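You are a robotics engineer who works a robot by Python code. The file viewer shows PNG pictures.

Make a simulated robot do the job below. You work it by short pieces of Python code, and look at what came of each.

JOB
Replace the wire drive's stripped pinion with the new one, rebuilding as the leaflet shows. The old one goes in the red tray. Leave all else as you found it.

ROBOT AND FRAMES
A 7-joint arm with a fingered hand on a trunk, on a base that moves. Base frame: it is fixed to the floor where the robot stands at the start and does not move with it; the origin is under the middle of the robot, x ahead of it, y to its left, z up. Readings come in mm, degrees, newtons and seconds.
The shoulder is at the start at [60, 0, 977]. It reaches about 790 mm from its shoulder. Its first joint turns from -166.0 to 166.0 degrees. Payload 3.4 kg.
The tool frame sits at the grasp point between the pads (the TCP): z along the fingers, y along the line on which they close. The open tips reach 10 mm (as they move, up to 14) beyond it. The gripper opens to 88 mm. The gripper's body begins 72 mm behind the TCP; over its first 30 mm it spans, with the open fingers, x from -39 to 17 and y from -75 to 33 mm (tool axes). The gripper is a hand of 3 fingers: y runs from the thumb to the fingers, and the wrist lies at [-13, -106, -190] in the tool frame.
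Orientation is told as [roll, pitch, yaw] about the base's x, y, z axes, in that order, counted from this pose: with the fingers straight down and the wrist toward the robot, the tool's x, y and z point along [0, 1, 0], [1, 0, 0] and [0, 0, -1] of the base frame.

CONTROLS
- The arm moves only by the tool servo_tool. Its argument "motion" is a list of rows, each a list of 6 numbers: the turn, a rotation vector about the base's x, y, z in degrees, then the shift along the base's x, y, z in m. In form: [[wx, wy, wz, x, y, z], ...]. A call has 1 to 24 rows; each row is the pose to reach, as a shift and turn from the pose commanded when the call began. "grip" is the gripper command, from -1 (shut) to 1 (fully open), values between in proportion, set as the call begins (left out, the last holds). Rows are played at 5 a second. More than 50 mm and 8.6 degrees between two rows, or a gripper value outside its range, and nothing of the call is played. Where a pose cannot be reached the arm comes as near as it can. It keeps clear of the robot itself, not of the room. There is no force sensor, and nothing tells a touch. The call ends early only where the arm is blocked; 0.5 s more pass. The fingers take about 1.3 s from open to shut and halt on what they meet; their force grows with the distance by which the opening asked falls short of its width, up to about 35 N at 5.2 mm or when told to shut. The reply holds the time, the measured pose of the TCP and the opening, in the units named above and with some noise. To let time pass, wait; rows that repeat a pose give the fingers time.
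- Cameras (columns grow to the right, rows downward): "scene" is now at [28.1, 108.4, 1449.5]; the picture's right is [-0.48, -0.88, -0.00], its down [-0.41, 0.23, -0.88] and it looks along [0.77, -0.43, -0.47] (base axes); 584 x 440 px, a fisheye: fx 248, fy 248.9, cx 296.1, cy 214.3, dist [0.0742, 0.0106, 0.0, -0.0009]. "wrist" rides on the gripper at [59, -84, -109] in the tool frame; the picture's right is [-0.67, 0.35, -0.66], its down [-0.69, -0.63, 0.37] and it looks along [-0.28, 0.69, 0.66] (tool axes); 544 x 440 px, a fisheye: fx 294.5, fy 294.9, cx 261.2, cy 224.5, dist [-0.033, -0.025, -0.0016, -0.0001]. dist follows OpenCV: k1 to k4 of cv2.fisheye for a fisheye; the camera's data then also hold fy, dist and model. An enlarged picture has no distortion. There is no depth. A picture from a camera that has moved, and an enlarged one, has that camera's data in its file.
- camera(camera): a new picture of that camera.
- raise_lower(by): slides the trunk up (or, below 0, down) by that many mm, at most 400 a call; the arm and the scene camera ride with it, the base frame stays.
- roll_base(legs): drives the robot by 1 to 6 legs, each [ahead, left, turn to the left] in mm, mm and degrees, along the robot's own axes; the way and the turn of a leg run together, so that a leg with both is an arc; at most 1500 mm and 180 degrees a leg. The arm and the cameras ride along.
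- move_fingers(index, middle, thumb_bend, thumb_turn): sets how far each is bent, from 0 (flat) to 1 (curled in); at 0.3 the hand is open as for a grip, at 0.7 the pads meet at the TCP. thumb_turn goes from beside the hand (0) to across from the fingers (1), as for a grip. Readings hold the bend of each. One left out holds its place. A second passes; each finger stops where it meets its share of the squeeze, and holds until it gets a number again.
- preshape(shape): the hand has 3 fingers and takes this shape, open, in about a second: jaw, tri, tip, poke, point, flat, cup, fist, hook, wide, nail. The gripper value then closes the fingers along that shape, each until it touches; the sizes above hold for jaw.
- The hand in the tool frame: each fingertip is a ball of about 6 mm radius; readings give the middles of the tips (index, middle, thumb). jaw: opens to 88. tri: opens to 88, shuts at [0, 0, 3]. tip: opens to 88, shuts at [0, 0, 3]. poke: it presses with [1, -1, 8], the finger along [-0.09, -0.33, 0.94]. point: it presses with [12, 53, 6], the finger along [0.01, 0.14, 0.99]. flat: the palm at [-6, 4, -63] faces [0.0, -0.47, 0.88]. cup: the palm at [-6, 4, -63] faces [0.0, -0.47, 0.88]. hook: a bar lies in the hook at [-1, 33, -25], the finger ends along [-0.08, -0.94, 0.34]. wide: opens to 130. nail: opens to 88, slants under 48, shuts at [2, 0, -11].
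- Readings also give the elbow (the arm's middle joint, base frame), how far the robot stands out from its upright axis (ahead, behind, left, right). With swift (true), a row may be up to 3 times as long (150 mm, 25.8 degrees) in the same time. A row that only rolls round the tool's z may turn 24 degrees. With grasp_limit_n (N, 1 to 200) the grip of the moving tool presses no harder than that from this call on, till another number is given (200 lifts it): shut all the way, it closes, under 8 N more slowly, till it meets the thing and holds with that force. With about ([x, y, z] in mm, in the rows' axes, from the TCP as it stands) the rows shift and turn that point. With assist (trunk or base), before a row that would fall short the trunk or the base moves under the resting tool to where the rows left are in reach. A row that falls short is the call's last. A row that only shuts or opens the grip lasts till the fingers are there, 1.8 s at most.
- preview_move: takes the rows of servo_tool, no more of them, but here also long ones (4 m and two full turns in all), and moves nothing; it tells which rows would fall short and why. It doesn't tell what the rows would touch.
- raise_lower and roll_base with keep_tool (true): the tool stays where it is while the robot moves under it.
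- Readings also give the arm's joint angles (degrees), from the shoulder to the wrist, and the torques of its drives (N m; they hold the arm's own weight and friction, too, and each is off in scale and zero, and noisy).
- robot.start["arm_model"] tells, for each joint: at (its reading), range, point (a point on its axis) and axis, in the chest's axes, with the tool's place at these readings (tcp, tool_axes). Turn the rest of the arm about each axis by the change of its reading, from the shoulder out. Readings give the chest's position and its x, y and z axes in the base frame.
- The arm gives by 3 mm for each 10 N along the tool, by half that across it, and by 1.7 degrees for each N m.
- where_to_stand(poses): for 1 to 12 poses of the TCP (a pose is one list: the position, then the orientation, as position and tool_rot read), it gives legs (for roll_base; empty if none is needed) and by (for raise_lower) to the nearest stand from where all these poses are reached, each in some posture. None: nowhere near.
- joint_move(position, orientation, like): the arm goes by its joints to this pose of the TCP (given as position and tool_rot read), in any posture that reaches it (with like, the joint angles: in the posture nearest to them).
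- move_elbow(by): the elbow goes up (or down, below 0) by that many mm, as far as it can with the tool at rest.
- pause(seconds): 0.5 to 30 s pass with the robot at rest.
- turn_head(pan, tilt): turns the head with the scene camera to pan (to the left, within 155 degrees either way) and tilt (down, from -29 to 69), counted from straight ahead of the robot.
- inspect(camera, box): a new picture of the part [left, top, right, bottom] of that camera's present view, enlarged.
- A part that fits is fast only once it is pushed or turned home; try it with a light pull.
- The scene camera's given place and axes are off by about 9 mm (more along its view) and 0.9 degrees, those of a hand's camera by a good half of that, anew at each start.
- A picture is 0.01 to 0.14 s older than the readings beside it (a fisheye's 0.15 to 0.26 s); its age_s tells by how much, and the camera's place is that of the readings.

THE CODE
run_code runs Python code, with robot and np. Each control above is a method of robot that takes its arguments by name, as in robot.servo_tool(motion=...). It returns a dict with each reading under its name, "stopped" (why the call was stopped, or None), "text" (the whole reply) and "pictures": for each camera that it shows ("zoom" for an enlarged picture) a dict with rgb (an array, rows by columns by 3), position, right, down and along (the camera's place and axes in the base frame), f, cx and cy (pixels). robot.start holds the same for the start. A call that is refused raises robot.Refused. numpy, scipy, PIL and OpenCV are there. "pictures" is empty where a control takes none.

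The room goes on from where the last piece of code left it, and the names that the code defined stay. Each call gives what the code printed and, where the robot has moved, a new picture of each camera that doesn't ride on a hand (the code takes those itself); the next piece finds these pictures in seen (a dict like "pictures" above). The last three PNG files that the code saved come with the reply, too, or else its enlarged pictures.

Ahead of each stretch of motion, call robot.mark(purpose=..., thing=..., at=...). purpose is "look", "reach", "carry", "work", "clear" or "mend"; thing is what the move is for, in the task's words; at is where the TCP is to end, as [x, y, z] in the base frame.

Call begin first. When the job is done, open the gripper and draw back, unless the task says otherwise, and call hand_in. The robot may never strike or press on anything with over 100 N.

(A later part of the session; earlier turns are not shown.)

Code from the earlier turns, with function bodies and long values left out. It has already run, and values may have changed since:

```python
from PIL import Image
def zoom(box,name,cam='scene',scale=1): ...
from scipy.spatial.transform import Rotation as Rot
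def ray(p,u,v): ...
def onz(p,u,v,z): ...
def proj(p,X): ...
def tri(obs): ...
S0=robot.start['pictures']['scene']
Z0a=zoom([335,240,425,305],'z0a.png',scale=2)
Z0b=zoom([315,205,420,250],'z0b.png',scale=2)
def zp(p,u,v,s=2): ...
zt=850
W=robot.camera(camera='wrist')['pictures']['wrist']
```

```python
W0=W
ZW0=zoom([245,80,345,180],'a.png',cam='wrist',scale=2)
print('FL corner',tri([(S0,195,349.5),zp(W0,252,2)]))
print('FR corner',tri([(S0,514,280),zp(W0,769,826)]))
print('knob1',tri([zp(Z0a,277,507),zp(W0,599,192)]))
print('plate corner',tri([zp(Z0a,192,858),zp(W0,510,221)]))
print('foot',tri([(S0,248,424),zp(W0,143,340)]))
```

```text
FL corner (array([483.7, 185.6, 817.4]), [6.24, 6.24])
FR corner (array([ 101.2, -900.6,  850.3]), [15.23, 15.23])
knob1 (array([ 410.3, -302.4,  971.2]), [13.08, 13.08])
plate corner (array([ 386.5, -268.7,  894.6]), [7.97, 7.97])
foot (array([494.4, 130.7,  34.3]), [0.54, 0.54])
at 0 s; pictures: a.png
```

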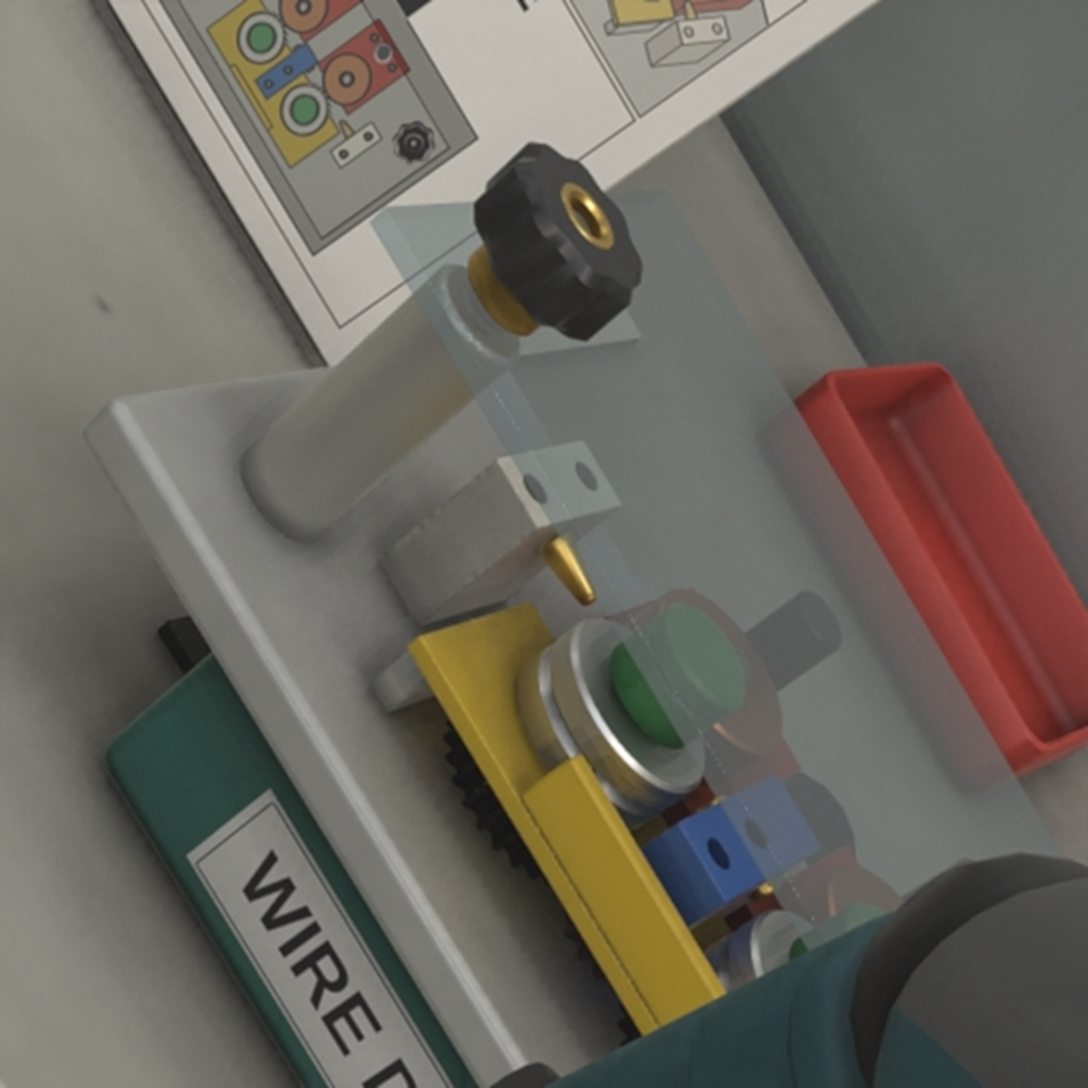

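```python
for z in (700,740,780,820,860):
    P=[onz(*zp(W0,u,v),z) for u,v in [(90,205),(80,255),(50,290),(5,306)]]
    print(z,[round(np.hypot(p[0]-60,p[1]),1) for p in P], onz(*zp(W0,172,235),z), onz(*zp(W0,100,140),z))
for z in (150,200,250,300):
    print(z,onz(*zp(W0,160,505),z),onz(*zp(W0,30,700),z))
AM=robot.start['arm_model']
q0=np.array(AM['at']); RNG=np.array(AM['range']); PT=np.array(AM['point']); AX=np.array(AM['axis']); AX/=np.linalg.norm(AX,axis=1)[:,None]
T0=np.eye(4); T0[:3,:3]=np.array(AM['tool_axes']).T; T0[:3,3]=AM['tcp']
def fk(q,full=False):
    R=np.eye(3); t=np.zeros(3); pts=[];axs=[]
    for i in range(7):
        pts.append(R@PT[i]+t); axs.append(R@AX[i])
        Ri=Rot.from_rotvec(AX[i]*np.radians(q[i]-q0[i])).as_matrix()
        t=R@(PT[i]-Ri@PT[i])+t; R=R@Ri
    Rt=R@T0[:3,:3]; p=R@T0[:3,3]+t
    return (Rt,p,np.array(pts),np.array(axs)) if full else (Rt,p)
R00=np.array([[0,1,0],[1,0,0],[0,0,-1.]]).T
def Rof(rpy): return Rot.from_euler('xyz',rpy,degrees=True).as_matrix()@R00
print(fk(np.zeros(7),True)[2], fk(np.zeros(7),True)[3])
h=-18.3
def B(n,l,z=0):
    c,s=np.cos(np.radians(h)),np.sin(np.radians(h)); return np.array([c*n-s*l,s*n+c*l,z])
poses=[list(B(507,-174,960))+[0,0,h],list(B(590,-398,960))+[0,0,h],list(B(921,-349,858))+[0,0,h],list(B(890,-240,870))+[0,0,h],list(B(816,-504,870))+[0,0,h],list(B(520,-278,900))+[0,0,h]]
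r=robot.where_to_stand(poses=[[float(x) for x in p] for p in poses]); print(r['text'])
```

```text
700 [np.float64(149.2), np.float64(97.3), np.float64(51.8), np.float64(13.0)] [250.9 -34.2 700. ] [258.2 137.  700. ]
740 [np.float64(117.1), np.float64(78.6), np.float64(46.0), np.float64(15.3)] [221.6 -55.3 740. ] [228.2 100.5 740. ]
780 [np.float64(89.8), np.float64(70.4), np.float64(56.8), np.float64(43.4)] [192.3 -76.3 780. ] [198.3  64.  780. ]
820 [np.float64(73.0), np.float64(76.4), np.float64(77.5), np.float64(71.7)] [162.9 -97.4 820. ] [168.3  27.5 820. ]
860 [np.float64(74.0), np.float64(93.9), np.float64(102.2), np.float64(99.9)] [ 133.6 -118.5  860. ] [138.4  -9.  860. ]
150 [ 237.2 -165.2  150. ] [-200.5 -184.2  150. ]
200 [ 221.5 -170.4  200. ] [-194.2 -188.5  200. ]
250 [ 205.8 -175.6  250. ] [-187.9 -192.7  250. ]
300 [ 190.1 -180.8  300. ] [-181.6 -196.9  300. ]
[[  60.9    0.  -153.2]
 [  61.1    0.     0.3]
 [  61.2   -0.    78.4]
 [  95.5   -0.   260.6]
 [  61.4    0.   360.1]
 [  61.6   -0.   571.3]
 [  61.6   -0.   641.3]] [[-0.  0. -1.]
 [-0.  1. -0.]
 [ 0. -0.  1.]
 [ 0.  1. -0.]
 [ 0.  0.  1.]
 [-0.  1. -0.]
 [ 0. -0.  1.]]
legs: [[300.0, -300.0, 0.0]]
by: -100.0
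at 0 s; pictures: scene
```

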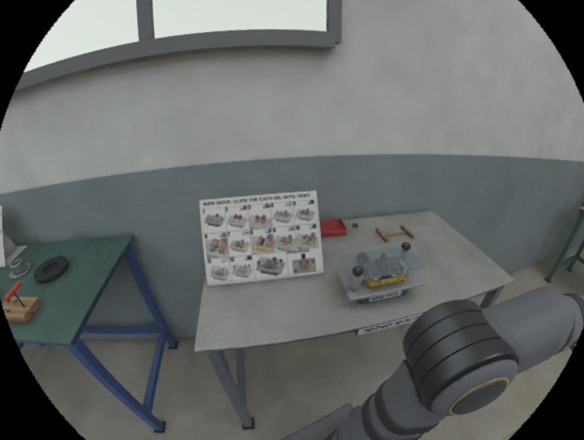

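```python
from PIL import ImageDraw
im=Image.fromarray(W0['rgb']).resize((1088,880),Image.LANCZOS); d=ImageDraw.Draw(im)
pts=[]
for a,b in [((375,-225),(375,-715)),((375,-715),(-115,-715)),((-115,-715),(-115,-225)),((-115,-225),(375,-225))]:
    for s in np.linspace(0,1,30):
        P=B(*(np.array(a)*(1-s)+np.array(b)*s),0); u,v=proj(W0,P)[0]*2; d.ellipse([u-2,v-2,u+2,v+2],fill='red')
im.save('a.png')
def ik(Rt,p,q,iters=60,wl=0.02):
    q=np.array(q,float); mid=RNG.mean(1); half=(RNG[:,1]-RNG[:,0])/2
    for it in range(iters):
        R,t,pts,axs=fk(q,True)
        e=np.r_[(p-t)/300,Rot.from_matrix(Rt@R.T).as_rotvec()]
        J=np.vstack([np.cross(axs,t-pts).T/300,axs.T])
        Jp=J.T@np.linalg.inv(J@J.T+1e-4*np.eye(6))
        g=-wl*((q-mid)/half)**5*3 if it<iters-10 else np.zeros(7)
        dq=Jp@e+(np.eye(7)-Jp@J)@g
        q=np.clip(q+np.degrees(np.clip(dq,-.2,.2)),RNG[:,0],RNG[:,1])
    R,t=fk(q); return q,np.linalg.norm(p-t)+300*np.linalg.norm(Rot.from_matrix(Rt@R.T).as_rotvec())
def sweep(n,l,z,n0,l0,zc):
    p=np.array([n-n0,l-l0,z-zc]); az=np.degrees(np.arctan2(p[1],p[0]-60))
    best=None
    for s in (np.array([-az,0,0,100,0,40,-90.]),np.array([-az,0,0,100,0,40,90.]),np.array([-az,0,0,100,0,40,0.])):
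        q,e=ik(Rof([0,0,az]),p,s)
        if e<1 and best is None: best=q
    if best is None: return None
    out=[]
    for sg in (-1,1):
        q=best.copy(); y=az
        while abs(y-az)<270:
            q2,e=ik(Rof([0,0,y+sg*10]),p,q,25)
            if e>1: break
            q=q2;y+=sg*10
        out.append(round(y))
    return best,out
for n0,l0,zc in [(130,-470,977),(130,-470,1050),(130,-470,1110),(190,-450,977),(190,-450,1080)]:
    print(n0,l0,zc,sweep(507,-174,965,n0,l0,zc),sweep(590,-398,965,n0,l0,zc),sweep(515,-278,905,n0,l0,zc))
```

```text
130 -470 977 (array([-44.8,  -1.8,  -3.8, 113.7,   2.1,  31.2,  -3.5]), [-97, 173]) (array([  9.8,  -8.1,  16.4, 119.8,   7.9,  31.1,  -8.4]), [-130, 150]) (array([ -0.5,  -9.9,  26. , 132.7,  18.1,  19.9, -18. ]), [-139, 231])
130 -470 1050 (array([-64. ,   4.8, -23.7, 121. ,  10.3,  17.8, -10.8]), [-117, 203]) (array([ -1. ,  -1.2,   6.7, 127.5,   5.4,  16.7,  -7.1]), [-180, 200]) (array([ -6.1,   2.2,  22.1, 137.6,  12.9,   3.5, -15.4]), [-169, 241])
130 -470 1110 (array([-53.9,  12.6, -13.6, 124.3,  31.5,   7.3, -31.5]), [-137, 233]) (array([-10.6,   7.4,  -2.9, 130.9,  20.6,   5. , -22.2]), [-190, 210]) (array([-22.5,  14.2,   5.6, 138.3,  -2.9,  -9.4,  -0.1]), [-169, 241])
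190 -450 977 (array([-15.6, -15.9,  25.3, 125.9,  17.9,  32.5, -16.7]), [-103, 207]) (array([ 22.9, -24.4,  23.3, 132.5,  24.2,  34.9, -22.6]), [-151, 189]) (array([ -7.8, -25.1,  19.1, 145.4,  28.5,  23.6, -27.8]), [-177, 253])
190 -450 1080 (array([-19.2,  -3.4,  25. , 136.1,  16.1,  10.3, -17.3]), [-153, 257]) (array([ 14.4, -10.9,  19.3, 143.5,  29. ,  11.1, -29.7]), [-201, 219]) None
at 0 s; pictures: a.png
```

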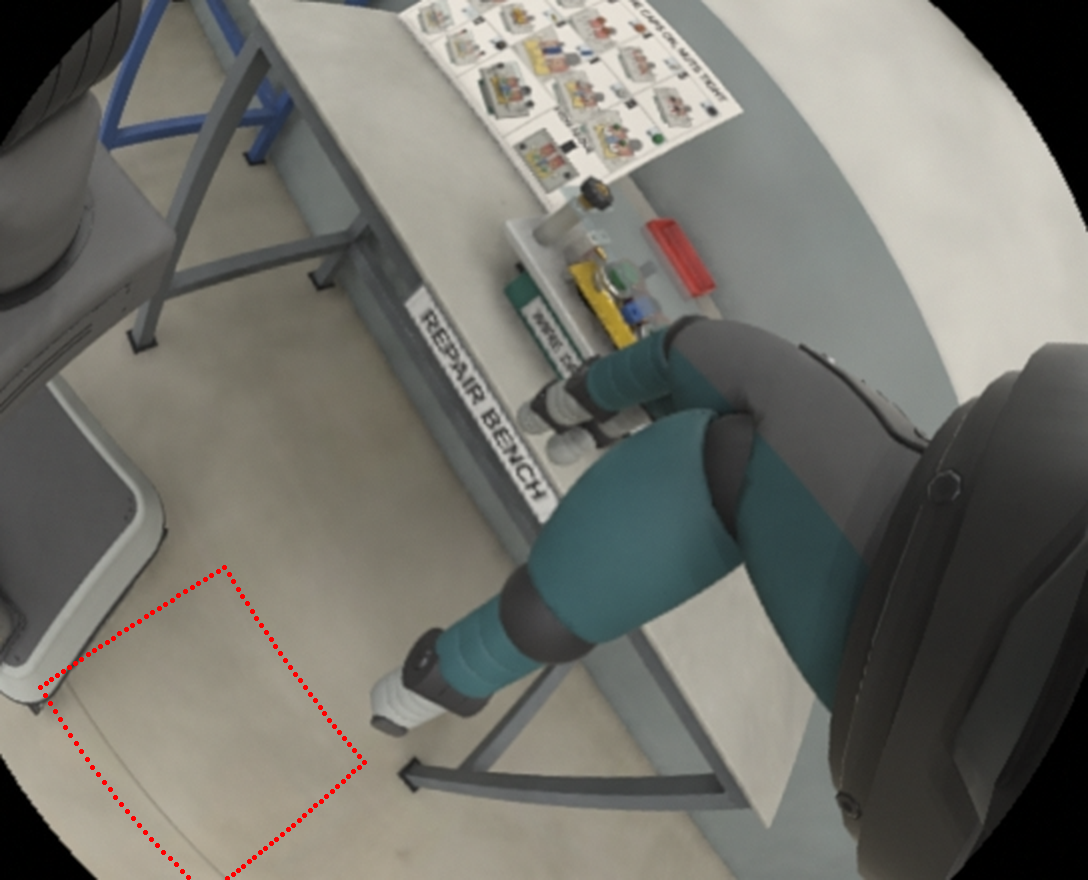

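```python
def brief(r):
    print({k:r[k] for k in ('stopped','clock','position','tool_rot','width') if k in r})
st=B(135,-450)
robot.mark(purpose='reach',thing='wire drive',at=[float(st[0]-93),float(st[1]-314),1037.0])
r=robot.roll_base(legs=[[float(st[0]),float(st[1]),-18.3]])
print(r['text'])
r=robot.turn_head(pan=0,tilt=48)
print(r['text'])
S1=r['pictures'].get('scene')
```

```text
clock: 2.9
position: [-182.3, -778.9, 1037.0]
tool_rot: [-0.1, -0.1, -18.5]
width: 87.5
shape: jaw
bend: [0.3, 0.3, 0.3, 0.97]
fingertips: [[4.5, 49.3, 1.5], [-9.2, 50.4, 3.4], [-0.4, -49.9, 0.9]]
joint angles: [78.1, 7.8, -40.0, 91.2, 37.6, 100.6, -117.4]
joint torques: [0.35, -5.32, -0.39, -4.44, 0.4, 0.17, 0.08]
elbow: [-62.1, -539.8, 1230.7]
trunk travel left (down, up): [-450.0, 140.0]
robot x, y, heading: [-86.3, -462.7, -18.4]
stands out: [249.0, 245.0, 270.0, 388.0]
chest position: [-89.0, -463.3, 976.6]
chest axes: [[0.9486, -0.3163, 0.0011], [0.3163, 0.9486, -0.0003], [-0.001, 0.0006, 1.0]]
head pan, tilt: [-28.9, 28.2]
clock: 4.3
position: [-182.2, -779.0, 1036.9]
tool_rot: [-0.1, -0.1, -18.5]
width: 87.5
shape: jaw
bend: [0.3, 0.3, 0.3, 0.97]
fingertips: [[4.5, 49.3, 1.5], [-9.2, 50.4, 3.4], [-0.4, -49.9, 0.9]]
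joint angles: [78.1, 7.8, -40.0, 91.2, 37.6, 100.6, -117.4]
joint torques: [0.4, -4.97, -0.47, -4.75, 0.38, 0.26, 0.08]
elbow: [-62.1, -539.8, 1230.7]
trunk travel left (down, up): [-450.0, 140.0]
robot x, y, heading: [-86.3, -462.5, -18.4]
stands out: [249.0, 245.0, 270.0, 388.0]
chest position: [-88.9, -463.3, 976.6]
chest axes: [[0.9487, -0.3163, 0.0011], [0.3163, 0.9487, 0.0], [-0.001, 0.0004, 1.0]]
head pan, tilt: [-0.1, 48.0]
at 4 s; pictures: scene
```

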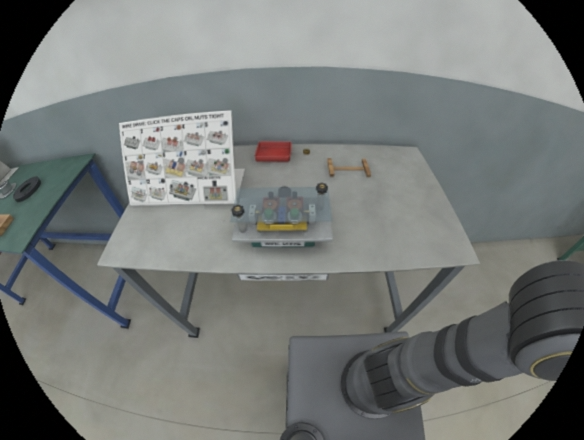

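```python
Z1a=zoom([230,165,335,260],'a.png',scale=2)
Z1b=zoom([250,120,380,190],'b.png',scale=2)
Z1c=zoom([250,180,320,240],'c.png',scale=2)
print({k:v for k,v in Z1a.items() if k!='rgb'})
```

```text
{'position': array([ -13.8, -322.3, 1416.3]), 'right': array([-0.3, -0.9,  0. ]), 'down': array([-0.7,  0.2, -0.7]), 'along': array([ 0.6, -0.2, -0.7]), 'f': 1346.6, 'cx': 369.2, 'cy': 302.1, 'age_s': 0.168}
at 4 s; pictures: a.png, b.png, c.png
```

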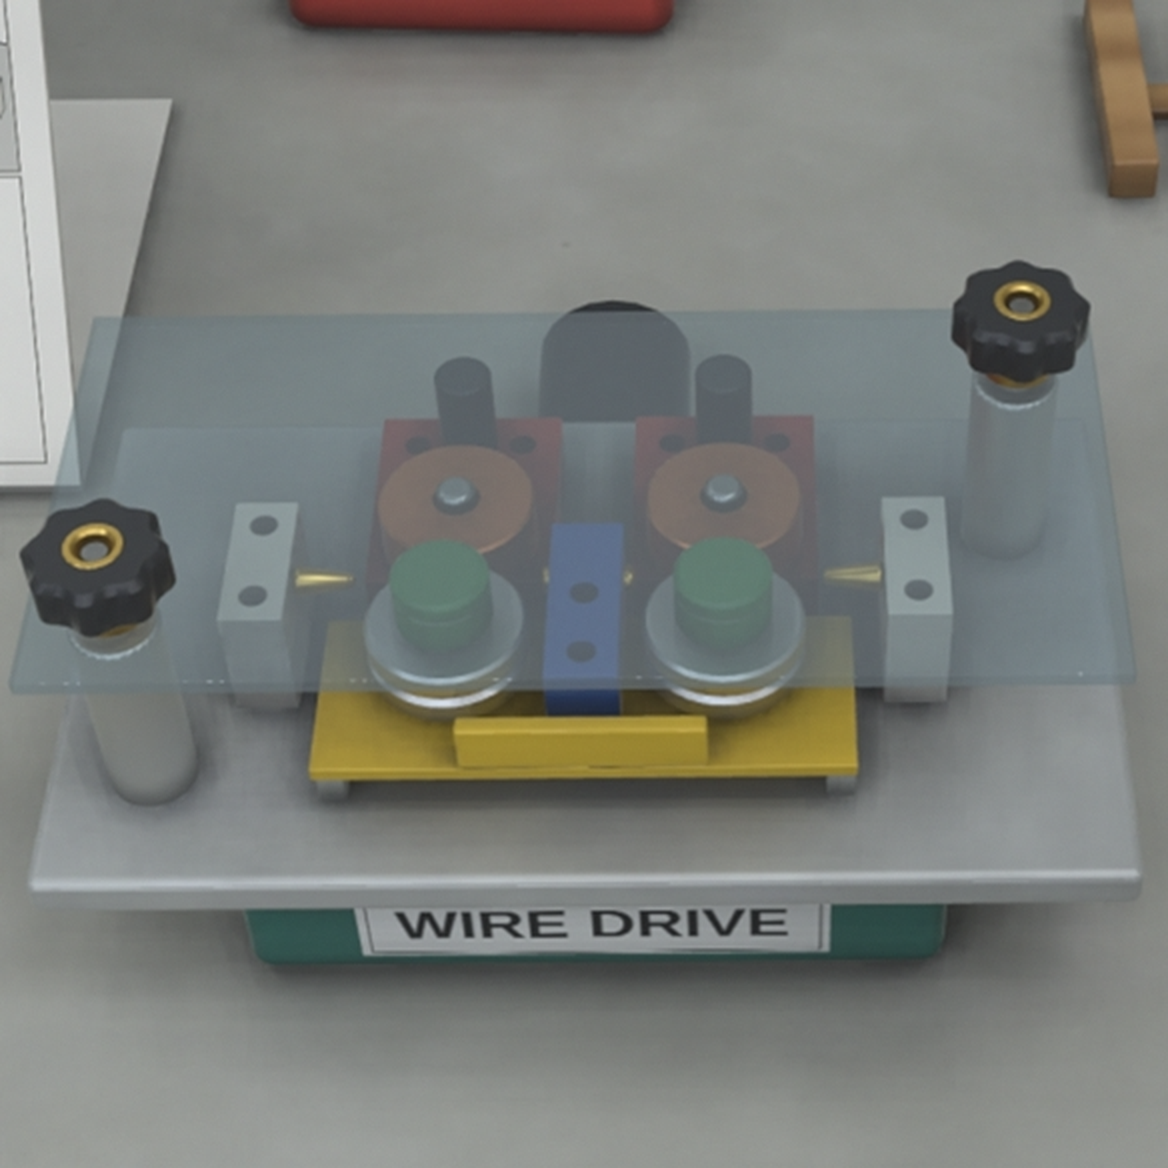

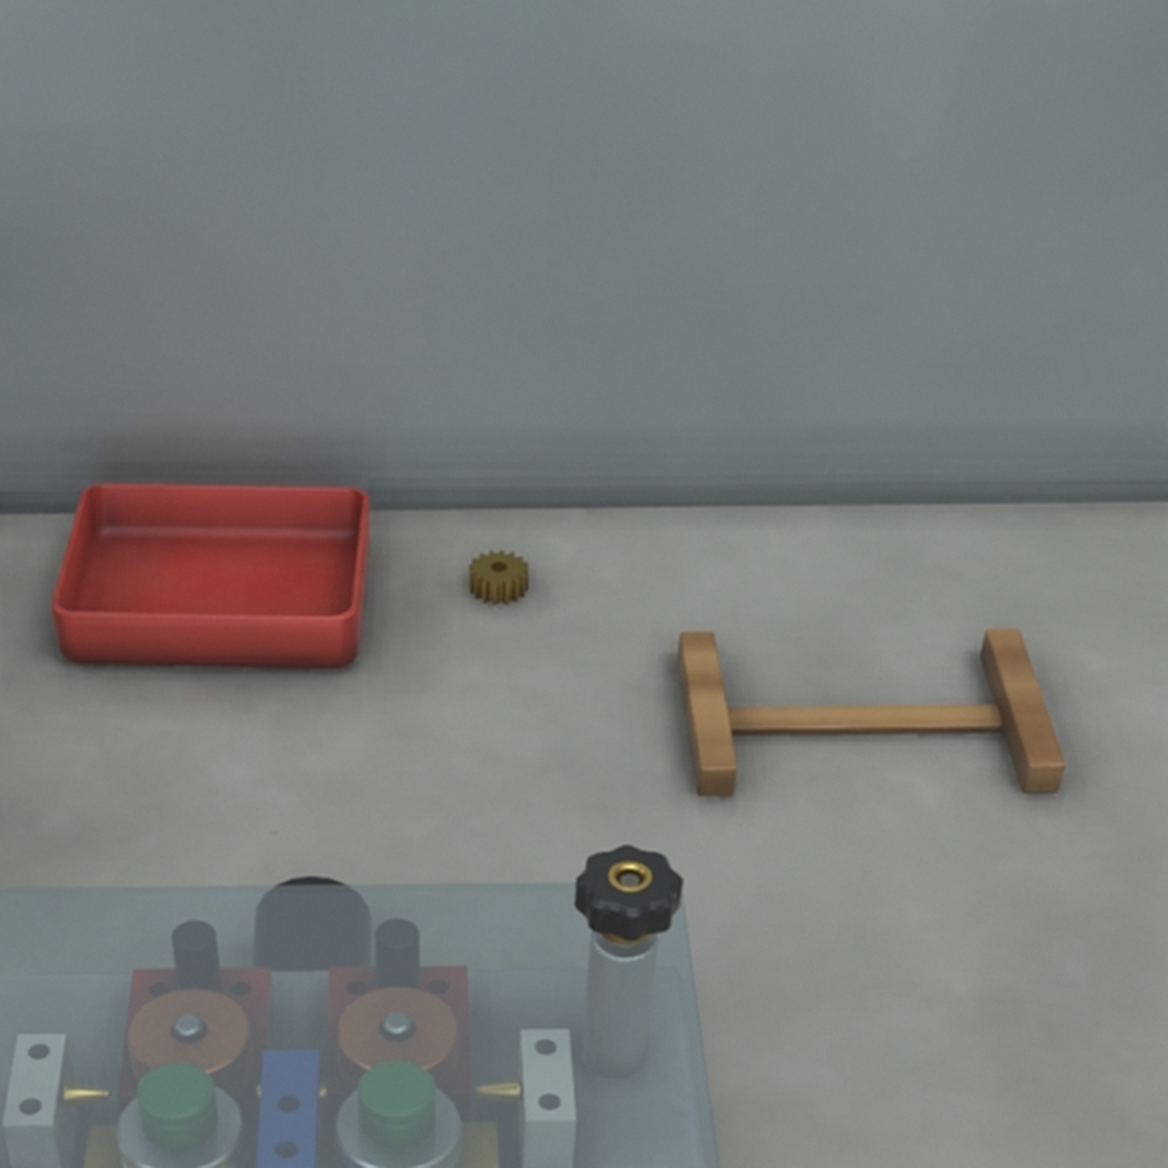

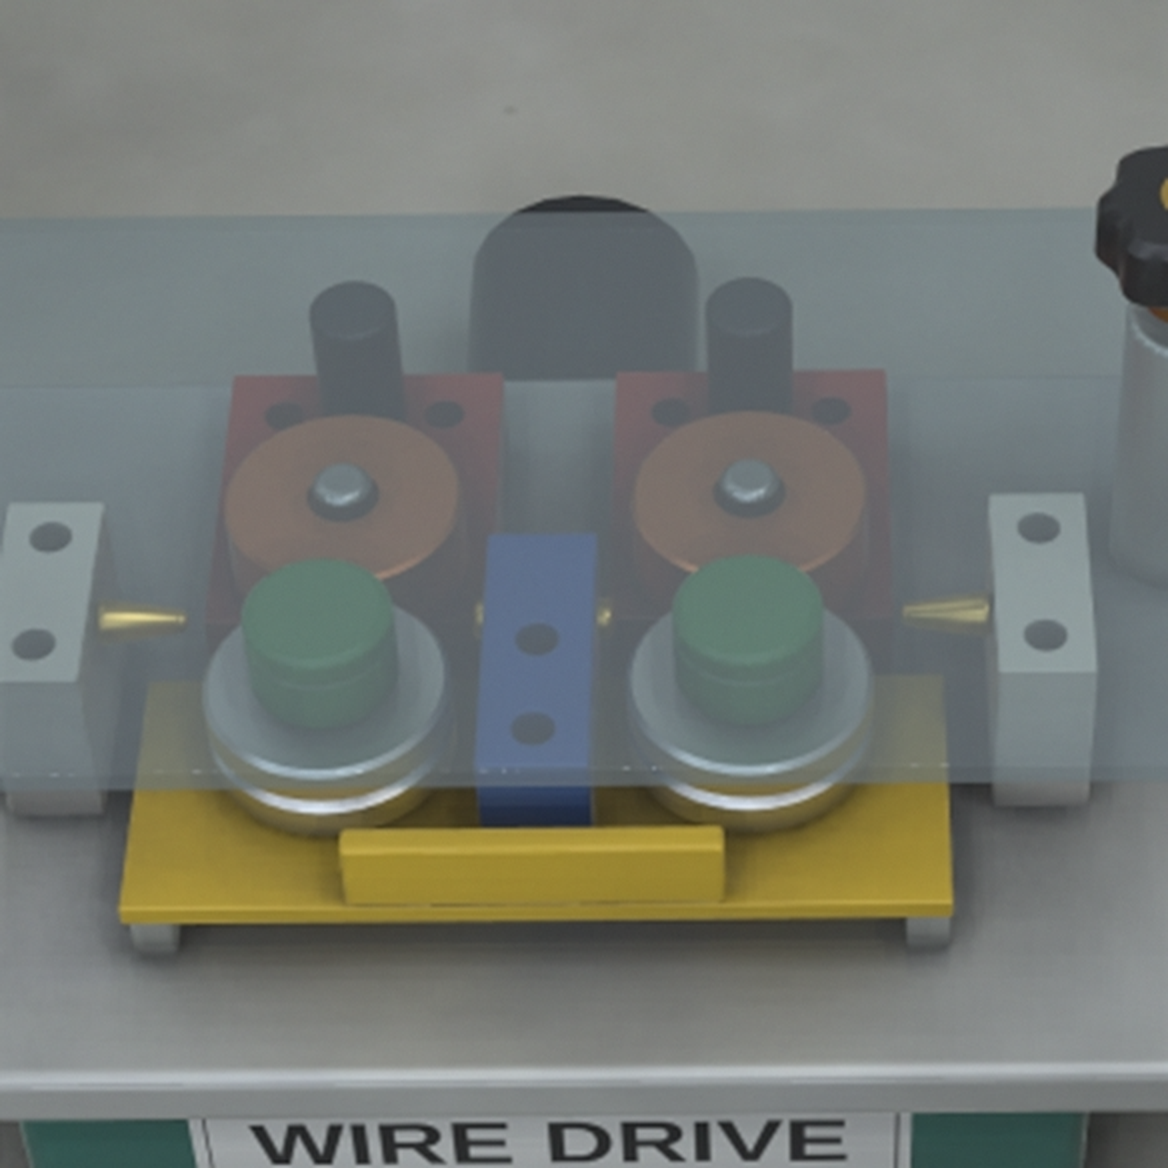

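```python
from scipy.optimize import least_squares
OBS=[]  # (name, cam, picture, u, v, sigma_px)
def add(cam,p,d,s=2,sig=0.7):
    for k,(u,v) in d.items(): OBS.append((k,cam,p,(u+.5)/s-.5,(v+.5)/s-.5,sig))
add('s',Z0a,dict(k1=(277,507),k2=(866,231),cFL=(226,643),cFR=(1141,514),cBL=(60,343),pL=(417,455),pR=(637,425),b1=(628,569),b2=(592,522),wR1=(853,487),wR2=(805,433),capL=(491,514),capR=(722,481),yFL=(421,713),yFR=(877,646),lipL=(553,650),lipR=(764,620),rLL=(312,433),rRL=(524,405),bBL=(523,472),bBR=(581,464),pFL=(195,858),pFR=(1129,711),wRf=(892,502)))
add('s',Z1a,dict(k1=(92,546),k2=(1022,300),cFL=(9,685),cFR=(1136,676),cBL=(93,317),pL=(455,489),pR=(722,486),b1=(581,651),b2=(584,592),wR1=(918,589),wR2=(914,519),wL1=(252,595),wL2=(263,525),capL=(440,575),capR=(723,572),yFL=(309,770),yFR=(858,766),lipL=(454,731),lipR=(708,728),rLL=(418,444),rRL=(672,442),bBL=(553,524),bBR=(623,523),pFL=(31,878),pFR=(1141,871),wRf=(952,613)))
add('w',ZW0,dict(k1=(587,216),cFL=(381,210),b1=(718,853),b2=(755,832),wL1=(535,488),wL2=(586,476),capL=(697,660),yFL=(418,638),pFL=(117,401)),sig=1)
add('s',Z0b,dict(pin=(423,544),r1=(752,709),r2=(789,705),r3=(1057,674),r4=(1091,669),r5=(645,588),r6=(960,555)))
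add('s',Z1b,dict(pin=(499,567),r1=(698,770),r2=(735,769),r3=(1027,767),r4=(1064,766),r5=(680,633),r6=(1018,629),k2=(630,876)))
CAL={'s':np.zeros(6),'w':np.zeros(6)}
def corr(p,c):
    A=np.array([p['right'],p['down'],p['along']],float).T
    U,_,Vt=np.linalg.svd(A); A=U@Vt
    A2=A@Rot.from_rotvec(np.radians(c[3:])).as_matrix()
    q=dict(p); q['position']=np.array(p['position'])+A@c[:3]; q['right'],q['down'],q['along']=A2.T
    return q
PTS={}; EXTRA=[]
def ba(verbose=True,prior={'s':[5,5,9,.6,.6,.6],'w':[3,3,5,.4,.4,.4]}):
    names=sorted({o[0] for o in OBS}); names=[n for n in names if len({id(o[2]) for o in OBS if o[0]==n})>=2]
    ob=[o for o in OBS if o[0] in names]
    pics={}
    for o in ob: pics.setdefault(id(o[2]),[o[1],o[2],[]])[2].append(o)
    # pictures taken from one pose share a small pose error
    keys={}
    for k,(cam,p,_) in pics.items():
        for kk,(c2,pos,al) in keys.items():
            if c2==cam and np.linalg.norm(pos-p['position'])<0.8 and np.linalg.norm(al-p['along'])<0.005: pics[k].append(kk);break
        else:
            kk=len(keys); keys[kk]=(cam,np.array(p['position']),np.array(p['along'])); pics[k].append(kk)
    X0=[PTS[n] if n in PTS else tri([(corr(o[2],CAL[o[1]]),o[3],o[4]) for o in ob if o[0]==n])[0] for n in names]
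    idx={n:i for i,n in enumerate(names)}; nk=len(keys)
    ps=np.array([.15,.15,.15,.04,.04,.04])
    def res(x,det=False):
        cal={'s':x[:6],'w':x[6:12]}; E=x[12:12+6*nk].reshape(-1,6); X=x[12+6*nk:].reshape(-1,3)
        out=[cal['s']/prior['s'],cal['w']/prior['w'],(E/ps).ravel()]; D=[]
        for cam,p,os_,kk in pics.values():
            q=corr(p,cal[cam]+E[kk]); uv=proj(q,X[[idx[o[0]] for o in os_]])
            e=(uv-np.array([[o[3],o[4]] for o in os_])); out.append((e/np.array([[o[5]] for o in os_])).ravel())
            if det: D+=[(o[0],kk,ee) for o,ee in zip(os_,e)]
        for f in EXTRA: out.append(np.atleast_1d(f({n:X[i] for n,i in idx.items()})))
        return D if det else np.concatenate(out)
    s=least_squares(res,np.r_[CAL['s'],CAL['w'],np.zeros(6*nk),np.ravel(X0)],loss='soft_l1',f_scale=2)
    CAL['s']=s.x[:6];CAL['w']=s.x[6:12]
    for n,X in zip(names,s.x[12+6*nk:].reshape(-1,3)): PTS[n]=X
    sd=np.sqrt(np.diag(np.linalg.pinv(s.jac.T@s.jac)))
    D=res(s.x,True)
    if verbose:
        print('cal',np.round(CAL['s'],2).tolist(),np.round(CAL['w'],2).tolist(),'sd',np.round(sd[:12],2).tolist())
        print('rms',np.sqrt(np.mean([e@e for _,_,e in D])),'big',[(n,k,np.round(e,1).tolist()) for n,k,e in D if np.linalg.norm(e)>2.5])
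    return dict(zip(names,sd[12+6*nk:].reshape(-1,3)))
def NL(X):
    c,s=np.cos(np.radians(h)),np.sin(np.radians(h)); return np.array([c*X[0]+s*X[1],-s*X[0]+c*X[1],X[2]])
EXTRA=[lambda P:np.array([P['k1'][2]-P['k2'][2],P['cFL'][2]-P['cFR'][2],P['cFL'][2]-P['cBL'][2],P['capL'][2]-P['capR'][2],P['pFL'][2]-P['pFR'][2],P['r1'][2]-P['r4'][2],P['r1'][2]-P['r5'][2],P['wL1'][2]-P['wR1'][2],P['wL2'][2]-P['wR2'][2]])/0.3]
sd=ba()
for n in PTS: print(n,PTS[n],NL(PTS[n]),sd[n])
```

```text
cal [-8.53, 10.68, 8.1, -0.38, -0.85, -0.1] [1.72, 0.92, -1.92, -0.0, -0.02, 0.02] sd [4.0, 3.65, 3.73, 0.26, 0.18, 0.19, 2.7, 2.86, 3.62, 0.32, 0.28, 0.21]
rms 0.5571274657888193 big []
b1 [ 398.9 -401.9  916. ] [ 504.9 -256.3  916. ] [3.  3.6 3.7]
b2 [ 417.  -407.6  916. ] [ 523.9 -256.1  916. ] [3.  3.6 3.7]
bBL [ 441.7 -406.6  915.4] [ 547.  -247.4  915.4] [3.  3.7 3.8]
bBR [ 436.2 -423.2  915.7] [ 547.  -264.9  915.7] [3.  3.6 3.8]
cBL [ 529.5 -309.5  937. ] [ 599.9 -127.6  937. ] [3.3 3.8 3.7]
cFL [ 412.4 -272.2  937. ] [ 477.  -128.9  937. ] [3.2 3.6 3.7]
cFR [ 334.5 -515.3  937. ] [ 479.3 -384.2  937. ] [2.7 3.5 3.7]
capL [ 423.6 -374.3  926.7] [ 519.8 -222.4  926.7] [3.  3.6 3.7]
capR [ 403.3 -439.2  926.9] [ 520.8 -290.4  926.9] [2.9 3.6 3.7]
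k1 [ 426.7 -297.6  959.8] [ 498.6 -148.6  959.8] [3.1 3.6 3.7]
k2 [ 436.8 -527.2  959.8] [ 580.3 -363.3  959.8] [2.7 3.6 3.7]
lipL [ 391.  -368.   908.6] [ 486.8 -226.7  908.6] [3.  3.6 3.7]
lipR [ 372.3 -425.2  909.1] [ 486.9 -286.8  909.1] [2.9 3.6 3.8]
pFL [ 404.1 -263.5  876.2] [ 466.4 -123.3  876.2] [3.3 3.7 3.8]
pFR [ 322.5 -518.   876.2] [ 468.8 -390.6  876.2] [2.8 3.5 3.8]
pL [ 462.1 -386.4  914.6] [ 560.  -221.8  914.6] [3.  3.7 3.8]
pR [ 441.2 -450.7  915.1] [ 560.4 -289.4  915.1] [2.9 3.7 3.8]
pin [ 795.7 -614.2  827.6] [ 948.3 -333.3  827.6] [4.  4.7 5. ]
r1 [ 621.8 -642.6  830.5] [ 792.1 -414.8  830.5] [3.3 4.2 4.6]
r2 [ 615.7 -657.   831.7] [ 790.8 -430.4  831.7] [3.4 4.3 4.6]
r3 [ 579.3 -776.6  830. ] [ 793.8 -555.5  830. ] [3.4 4.5 4.8]
r4 [ 574.4 -791.6  830.5] [ 793.9 -571.2  830.5] [3.2 4.2 4.6]
r5 [ 714.7 -673.4  830.4] [ 890.  -414.9  830.4] [3.6 4.5 4.6]
r6 [ 666.3 -819.9  831.4] [ 890.1 -569.3  831.4] [3.7 4.9 5.1]
rLL [ 499.6 -383.9  896.1] [ 594.8 -207.6  896.1] [3.1 3.7 3.9]
rRL [ 478.7 -448.3  896.3] [ 595.3 -275.4  896.3] [3.  3.7 3.9]
wL1 [ 445.  -330.8  912.2] [ 526.4 -174.4  912.2] [3.2 3.7 3.8]
wL2 [ 467.6 -338.1  912.2] [ 550.1 -174.2  912.2] [3.2 3.7 3.9]
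wR1 [ 395.3 -486.4  912.2] [ 528.1 -337.7  912.2] [2.8 3.6 3.8]
wR2 [ 417.9 -493.7  912.1] [ 551.8 -337.5  912.1] [2.8 3.6 3.9]
wRf [ 386.6 -492.1  910.8] [ 521.6 -345.8  910.8] [2.9 3.6 3.8]
yFL [ 400.6 -333.5  895.1] [ 485.  -190.9  895.1] [3.1 3.6 3.7]
yFR [ 360.5 -458.9  894.8] [ 486.3 -322.5  894.8] [2.9 3.6 3.8]
at 4 s; pictures: none, as the robot has not moved
```

```python
def C(p): return corr(p,CAL['w' if p['rgb'].shape[1]==544 else 's'])
zt=816
print([NL(onz(C(S1),u,v,zt)) for u,v in [(98,264.5),(479,262.5),(283,272)]])
print([NL(onz(*zp(C(Z1b),u,v),zt)) for u,v in [(10,513),(1160,502),(62,660),(357,664)]])
print('tray',[NL(onz(*zp(C(Z1b),u,v),zt+30)) for u,v in [(52,614),(360,618),(370,490),(85,485)]])
print('leaf',[NL(onz(*zp(C(Z1a),u,v),zt)) for u,v in [(80,490),(172,101)]])
print('roller',[NL(onz(*zp(C(Z1c),u,v),910)) for u,v in [(205,695),(447,690),(325,777),(630,688),(872,688),(752,772)]])
print('cap',[NL(onz(*zp(C(Z1c),u,v),926.8)) for u,v in [(243,615),(395,612),(673,610),(823,610)]])
print('copper',[NL(onz(*zp(C(Z1c),u,v),910)) for u,v in [(226,500),(459,495),(342,416),(636,497),(866,493)]])
print('knob',[NL(onz(*zp(C(Z1a),u,v),957)) for u,v in [(20,560),(175,560),(952,320),(1090,318)]])
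for n0,l0,zc in [(150,-450,1000),(150,-450,1060),(205,-440,1000)]:
    print(n0,l0,zc,sweep(499,-149,955,n0,l0,zc),sweep(580,-363,955,n0,l0,zc),sweep(520,-290,905,n0,l0,zc))
```

```text
Traceback (most recent call last):
  File "code12", line 4, in <module>
    print([NL(onz(C(S1),u,v,zt)) for u,v in [(98,264.5),(479,262.5),(283,272)]])
                  ~^^^^
  File "code12", line 2, in C
    def C(p): return corr(p,CAL['w' if p['rgb'].shape[1]==544 else 's'])
                                       ~^^^^^^^
TypeError: 'NoneType' object is not subscriptable
at 4 s; pictures: none, as the robot has not moved
```

```python
S1=robot.camera(camera='scene')['pictures']['scene']
print(Z1a['rgb'].shape,ZW0['rgb'].shape)
print([NL(onz(C(S1),u,v,zt)) for u,v in [(98,264.5),(479,262.5),(283,272)]])
print([NL(onz(*zp(C(Z1b),u,v),zt)) for u,v in [(10,513),(1160,502),(62,660),(357,664)]])
print('tray',[NL(onz(*zp(C(Z1b),u,v),zt+30)) for u,v in [(52,614),(360,618),(370,490),(85,485)]])
print('leaf',[NL(onz(*zp(C(Z1a),u,v),zt)) for u,v in [(80,490),(172,101)]])
print('roller',[NL(onz(*zp(C(Z1c),u,v),910)) for u,v in [(205,695),(447,690),(325,777),(630,688),(872,688),(752,772)]])
print('cap',[NL(onz(*zp(C(Z1c),u,v),926.8)) for u,v in [(243,615),(395,612),(673,610),(823,610)]])
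print('copper',[NL(onz(*zp(C(Z1c),u,v),910)) for u,v in [(226,500),(459,495),(342,416),(636,497),(866,493)]])
print('knob',[NL(onz(*zp(C(Z1a),u,v),957)) for u,v in [(20,560),(175,560),(952,320),(1090,318)]])
for n0,l0,zc in [(150,-450,1000),(150,-450,1060),(205,-440,1000)]:
    print(n0,l0,zc,sweep(499,-149,955,n0,l0,zc),sweep(580,-363,955,n0,l0,zc),sweep(520,-290,905,n0,l0,zc))
```

```text
(584, 584, 3) (544, 544, 3)
[array([396.2, 338.4, 816. ]), array([ 410.2, -855.7,  816. ]), array([ 403.9, -258.9,  816. ])]
[array([1014.9,  -88.1,  816. ]), array([1019.9, -667.8,  816. ]), array([ 891.5, -128.9,  816. ]), array([ 887.5, -266.4,  816. ])]
tray [array([ 884.9, -129.1,  846. ]), array([ 880.8, -268.8,  846. ]), array([ 986. , -271.3,  846. ]), array([ 991.6, -132.4,  846. ])]
leaf [array([656. , -91.3, 816. ]), array([846.4, -91.3, 816. ])]
roller [array([ 517., -203.,  910.]), array([ 518. , -241.8,  910. ]), array([ 499.7, -223.7,  910. ]), array([ 518.3, -271.2,  910. ]), array([ 518.3, -310.1,  910. ]), array([ 500.7, -291. ,  910. ])]
cap [array([ 519. , -210.7,  926.8]), array([ 519.6, -234.7,  926.8]), array([ 520. , -278.6,  926.8]), array([ 519.9, -302.2,  926.8])]
copper [array([ 560.4, -202.2,  910. ]), array([ 561.4, -241.2,  910. ]), array([ 580.2, -220.2,  910. ]), array([ 560.9, -271. ,  910. ]), array([ 561.7, -309.5,  910. ])]
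knob [array([ 497., -132.,  957.]), array([ 496.9, -167.1,  957. ]), array([ 576.4, -346.1,  957. ]), array([ 577. , -379.8,  957. ])]
150 -450 1000 (array([-39.4,  -2.9,   4.5, 121.2,   3.6,  24.7,  -5. ]), [-114, 196]) (array([ 19.1, -12.6,  27.3, 129.4,  18.6,  25.7, -17.9]), [-147, 193]) (array([ -1.4, -13.3,  21.6, 140.9,  25.5,  15.8, -25.6]), [-183, 237])
150 -450 1060 (array([-59.8,   3.7, -16.1, 126.3,   9.9,  13.2, -11.1]), [-134, 236]) (array([ 13.6,  -4.4,  23.8, 134.9,  15.4,  12.5, -16.5]), [-167, 213]) (array([-39.4,  -1.7, -14.9, 144.3,  79.7,   1.3, -82.2]), [-243, 237])
205 -440 1000 (array([-18.8, -14.2,  27.1, 130.8,  20.2,  26. , -19.2]), [-109, 231]) (array([ 13.4, -26.2,  20. , 140.6,  26. ,  29.2, -25. ]), [-166, 224]) None
at 4 s; pictures: none, as the robot has not moved
```

```python
from scipy.spatial.transform import Slerp
LAST={}; CMD={}
def upd(r,reset=False):
    LAST.clear(); LAST.update(r)
    if reset or r.get('stopped'):
        CMD['p']=np.array(r['position'],float); CMD['R']=Rof(r['tool_rot'])
    return r
def show(r=None):
    r=r or LAST
    print('t',r['clock'],'stop',r['stopped'],'NL',np.round(NL(r['position']),2).tolist(),'rot',r['tool_rot'],'err',np.round(NL(np.array(r['position'])-CMD['p']),2).tolist(),'w',r['width'],'q',r['joint angles'],'chest z',r['chest position'][2])
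def RY(yaw,roll=0,pitch=0):  # yaw counted from the bench's normal
    return Rof([roll,pitch,yaw+h])
robot.mark(purpose='reach',thing='right nut',at=[float(x) for x in B(580,-363,1020)])
r=robot.roll_base(legs=[[70,0,0]]); upd(r,True); show()
r=robot.raise_lower(by=40); upd(r,True); show(); print(r['robot x, y, heading'],NL(r['chest position']))
def chestT(r=None):
    r=r or LAST
    return np.array(r['chest axes']).T,np.array(r['chest position'])
def myik(p,R,q):
    Rc,pc=chestT(); return ik(Rc.T@R,Rc.T@(p-pc),q)
for y in (-120,-100,-80,-40,0,60,120,140):
    print(y,myik(B(580,-363,1020),RY(y),[0,0,0,110,0,40,y*0.7]))
```

```text
t 5.5 stop None NL [141.28, -796.31, 1035.6] rot [-0.1, -0.1, -18.5] err [0.0, 0.0, 0.0] w 87.5 q [78.1, 7.8, -40.0, 91.2, 37.6, 100.6, -117.4] chest z 977.0
t 6.7 stop None NL [140.43, -796.59, 1075.7] rot [-0.1, -0.1, -18.5] err [0.0, 0.0, 0.0] w 87.5 q [78.2, 7.8, -39.9, 91.2, 37.6, 100.7, -117.4] chest z 1015.6
[-18.4, -486.4, -18.7] [ 132.  -468.  1015.6]
-120 (array([  12.3,   51.9,   74.9,   64. ,  -55.1,  115. , -172. ]), np.float64(198.25359728777545))
-100 (array([103.5, -57.2,  89.8,  78.5,  20.5,  98.6,  90.9]), np.float64(2.1339544864488204e-13))
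-80 (array([ 93.1, -54.7,  85.6,  89.4,  18.9,  84. ,  75.3]), np.float64(3.872807582747193e-13))
-40 (array([ 14. ,   0. ,  43. , 108.6, -39.2,  62.6,  84.7]), np.float64(3.364009130209557e-13))
0 (array([ -4.9,  -9.7,  12.3, 118.5, -14.3,  36.3,  26.4]), np.float64(3.102328864293335e-13))
60 (array([-27.2,   1.3, -26.1, 107.3,  38.7,  57. , -76.5]), np.float64(1.716375106335563e-13))
120 (array([-49. ,  55.8, -87.7,  70.8,  75.9, 115. , 172. ]), np.float64(342.9411415079053))
140 (array([-42.8,  54.9, -78.1,  59.3,  66.1, 115. , 172. ]), np.float64(287.84232910862124))
at 7 s; pictures: scene
```

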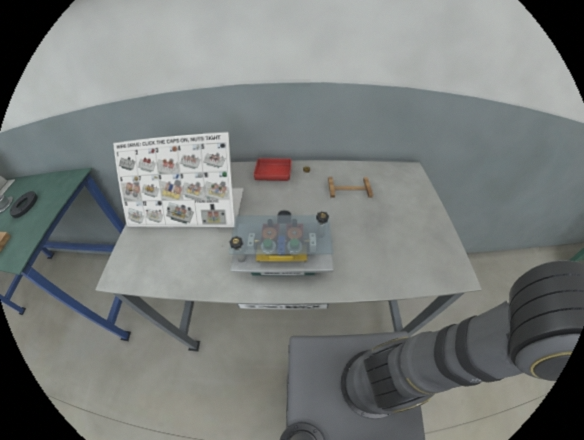

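```python
def rowof(p,R):
    return [float(x) for x in np.r_[np.degrees(Rot.from_matrix(R@CMD['R'].T).as_rotvec()),(p-CMD['p'])/1000]]
def plan(wps,blend=25,acc=14,rmax=8.0,rollmax=20):
    """wps: list of (p,R,v) ; v = mm per row on the way to it. returns list of (p,R)"""
    P=[CMD['p']]+[np.array(w[0],float) for w in wps]; Rs=[CMD['R']]+[w[1] for w in wps]; V=[w[2] for w in wps]
    pts=[];rots=[];vs=[]
    L=[]
    for i in range(len(wps)):
        rv=Rot.from_matrix(Rs[i+1]@Rs[i].T).as_rotvec(); d=np.linalg.norm(P[i+1]-P[i]); a=np.degrees(np.linalg.norm(rv))
        roll=d<3 and a>0.5 and abs(rv@Rs[i][:,2])/np.linalg.norm(rv)>0.999
        L.append(max(d,a*V[i]/(rollmax if roll else rmax),1e-6))
    S=np.r_[0,np.cumsum(L)]
    def pose(s):
        i=min(max(np.searchsorted(S,s,side='right')-1,0),len(L)-1); f=(s-S[i])/L[i]
        rv=Rot.from_matrix(Rs[i+1]@Rs[i].T).as_rotvec()
        p=P[i]+(P[i+1]-P[i])*f
        for j in range(1,len(L)):   # round the corners
            b=min(blend,L[j-1]/2,L[j]/2); x=s-S[j]
            if abs(x)<b:
                d0=(P[j]-P[j-1])/L[j-1]; d1=(P[j+1]-P[j])/L[j]
                p=p+(d1-d0)*(b-abs(x))**2/(4*b)
        return p,Rot.from_rotvec(rv*f).as_matrix()@Rs[i],V[i]
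    ss=np.linspace(0,S[-1],400); ds=ss[1]; v=np.array([pose(s)[2] for s in ss],float)
    v[0]=min(v[0],acc*0.4); v[-1]=min(v[-1],acc*0.25)
    for i in range(1,400): v[i]=min(v[i],np.sqrt(v[i-1]**2+2*acc*ds))
    for i in range(398,-1,-1): v[i]=min(v[i],np.sqrt(v[i+1]**2+2*acc*ds))
    t=np.r_[0,np.cumsum(ds/((v[1:]+v[:-1])/2))]; n=max(1,int(np.ceil(t[-1])))
    out=[pose(np.interp(t[-1]*(k+1)/n,t,ss))[:2] for k in range(n)]
    out[-1]=(P[-1],Rs[-1]); return out
def play(ps,**kw):
    n=int(np.ceil(len(ps)/24)); m=int(np.ceil(len(ps)/n))
    for i in range(0,len(ps),m):
        ch=ps[i:i+m]
        r=robot.servo_tool(motion=[rowof(p,R) for p,R in ch],**kw); kw.pop('grip',None)
        CMD['p'],CMD['R']=np.array(ch[-1][0],float),ch[-1][1]; upd(r)
        if r['stopped']: print('STOP',r['text']); break
    return r
def go(*wps,blend=25,acc=14,rollmax=20,**kw): return play(plan(list(wps),blend,acc,rollmax=rollmax),**kw)
def hand(grip,n=1,**kw):
    r=robot.servo_tool(motion=[[0,0,0,0,0,0]]*n,grip=grip,**kw); return upd(r)
def prev(*ps):
    r=robot.preview_move(motion=[rowof(p,R) for p,R in ps]); print(r['text'])
def mk(purpose,thing,p): robot.mark(purpose=purpose,thing=thing,at=[round(float(x),1) for x in p])
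K2=B(580,-363,955); K1=B(499,-149,955); UP=np.array([0,0,1.])
prev((B(420,-620,1050),RY(-45)),(K2+UP*60,RY(-90)),(K2,RY(-90)),(K2,RY(0)),(K2,RY(90)),(K2,RY(120)),(K2,RY(150)))
prev((B(420,-620,1050),RY(-45)),(K2+UP*60,RY(-90)),(K2,RY(-90)),(K2,RY(-110)),(K2,RY(-130)),(K2,RY(-150)))
Z2a=zoom([225,200,340,285],'a.png',scale=2)
```

```text
every row is in reach
fingertips at the last pose, as now bent (base frame): [[402.0, -494.0, 954.0], [412.0, -484.0, 953.0], [472.0, -565.0, 955.0]]
every row is in reach
fingertips at the last pose, as now bent (base frame): [[391.0, -542.0, 954.0], [388.0, -529.0, 953.0], [487.0, -517.0, 955.0]]
at 7 s; pictures: scene, a.png
```

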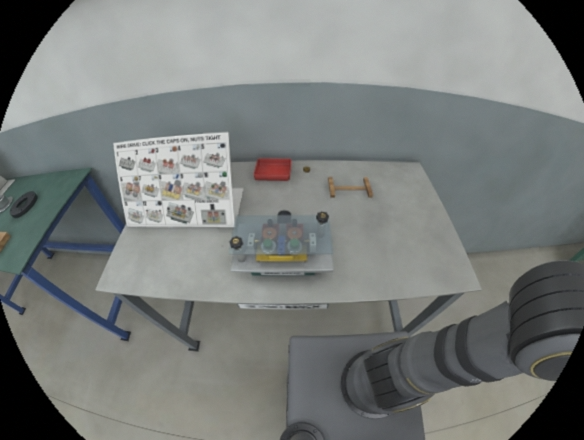

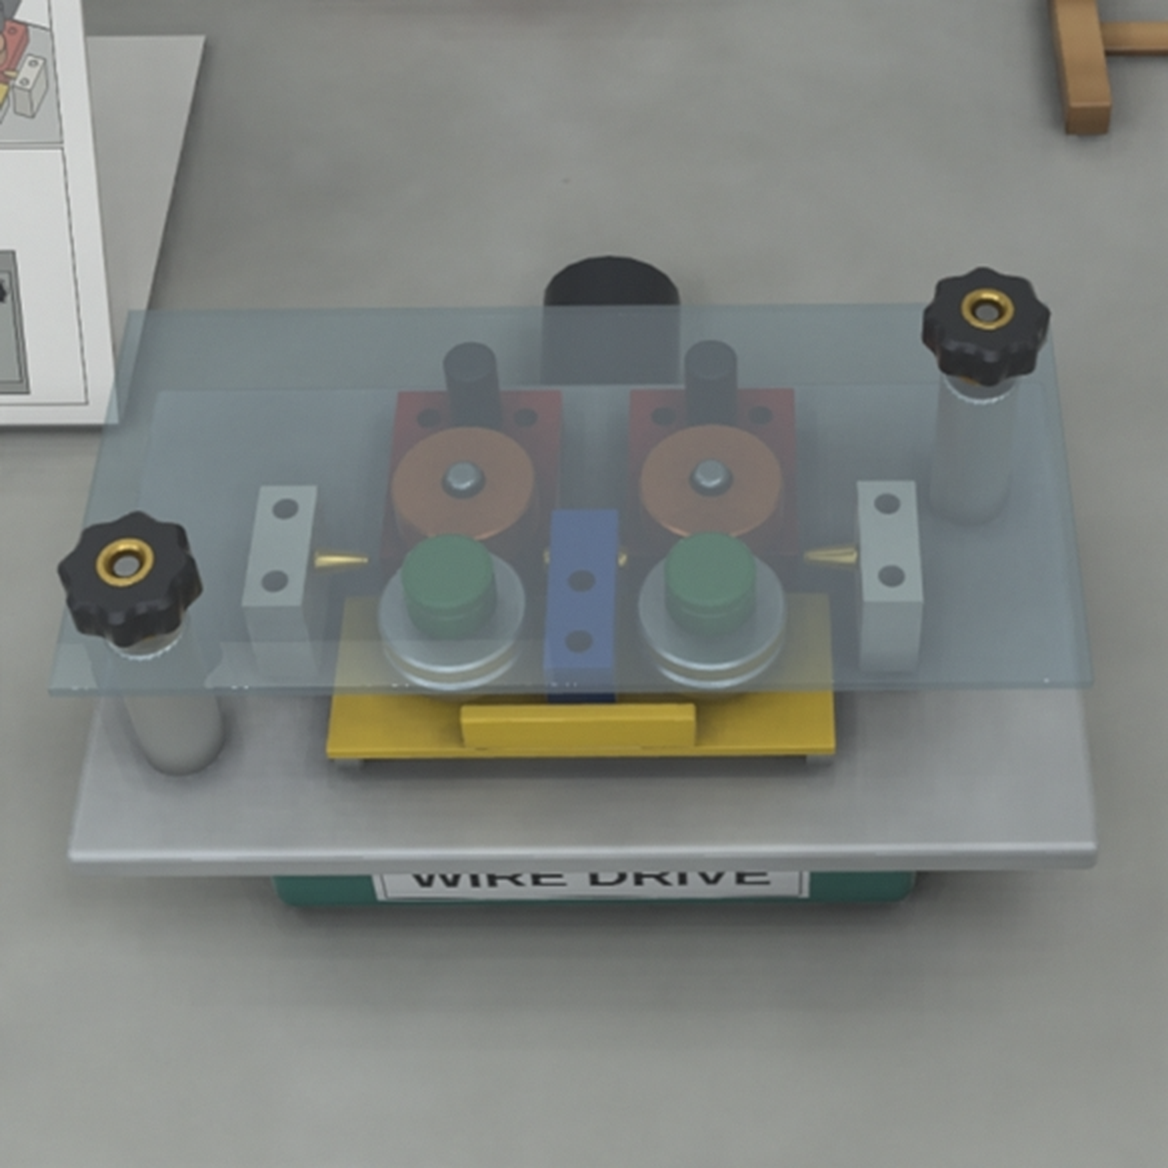

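```python
def gv(w): return float(np.clip(w/44-1,-1,1))
def wpic(name=None,scale=2):
    p=robot.camera(camera='wrist')['pictures']['wrist']
    if name: Image.fromarray(p['rgb']).resize((544*scale,440*scale),Image.LANCZOS).save(name)
    return p
def zat(X,half,name,cam='wrist',scale=2):
    p=robot.camera(camera=cam)['pictures'][cam]
    u,v=proj(corr(p,CAL[cam[0]]),X)[0]; H,W_=p['rgb'].shape[:2]
    u=np.clip(u,half,W_-half-1); v=np.clip(v,half,H-half-1)
    return zoom([u-half,v-half,u+half,v+half],name,cam,scale)
mk('reach','right nut',K2+UP*45)
go((B(380,-620,1070),RY(0),45),(B(545,-395,1030),RY(0),45),blend=120,grip=gv(56)); show()
W1=wpic('a.png'); print(LAST['fingertips'])
ZW1=zat(B(560,-330,930),90,'b.png')
```

```text
t 11.1 stop None NL [544.56, -394.67, 1030.9] rot [-0.1, 0.0, -18.5] err [-0.44, 0.33, 0.9] w 57.9 q [75.4, -57.2, 56.1, 125.3, 65.6, 63.3, -37.0] chest z 1018.0
[[5.5, 34.2, 4.1], [-9.0, 33.5, 3.3], [0.2, -34.8, 2.8]]
at 11 s; pictures: scene, a.png, b.png
```

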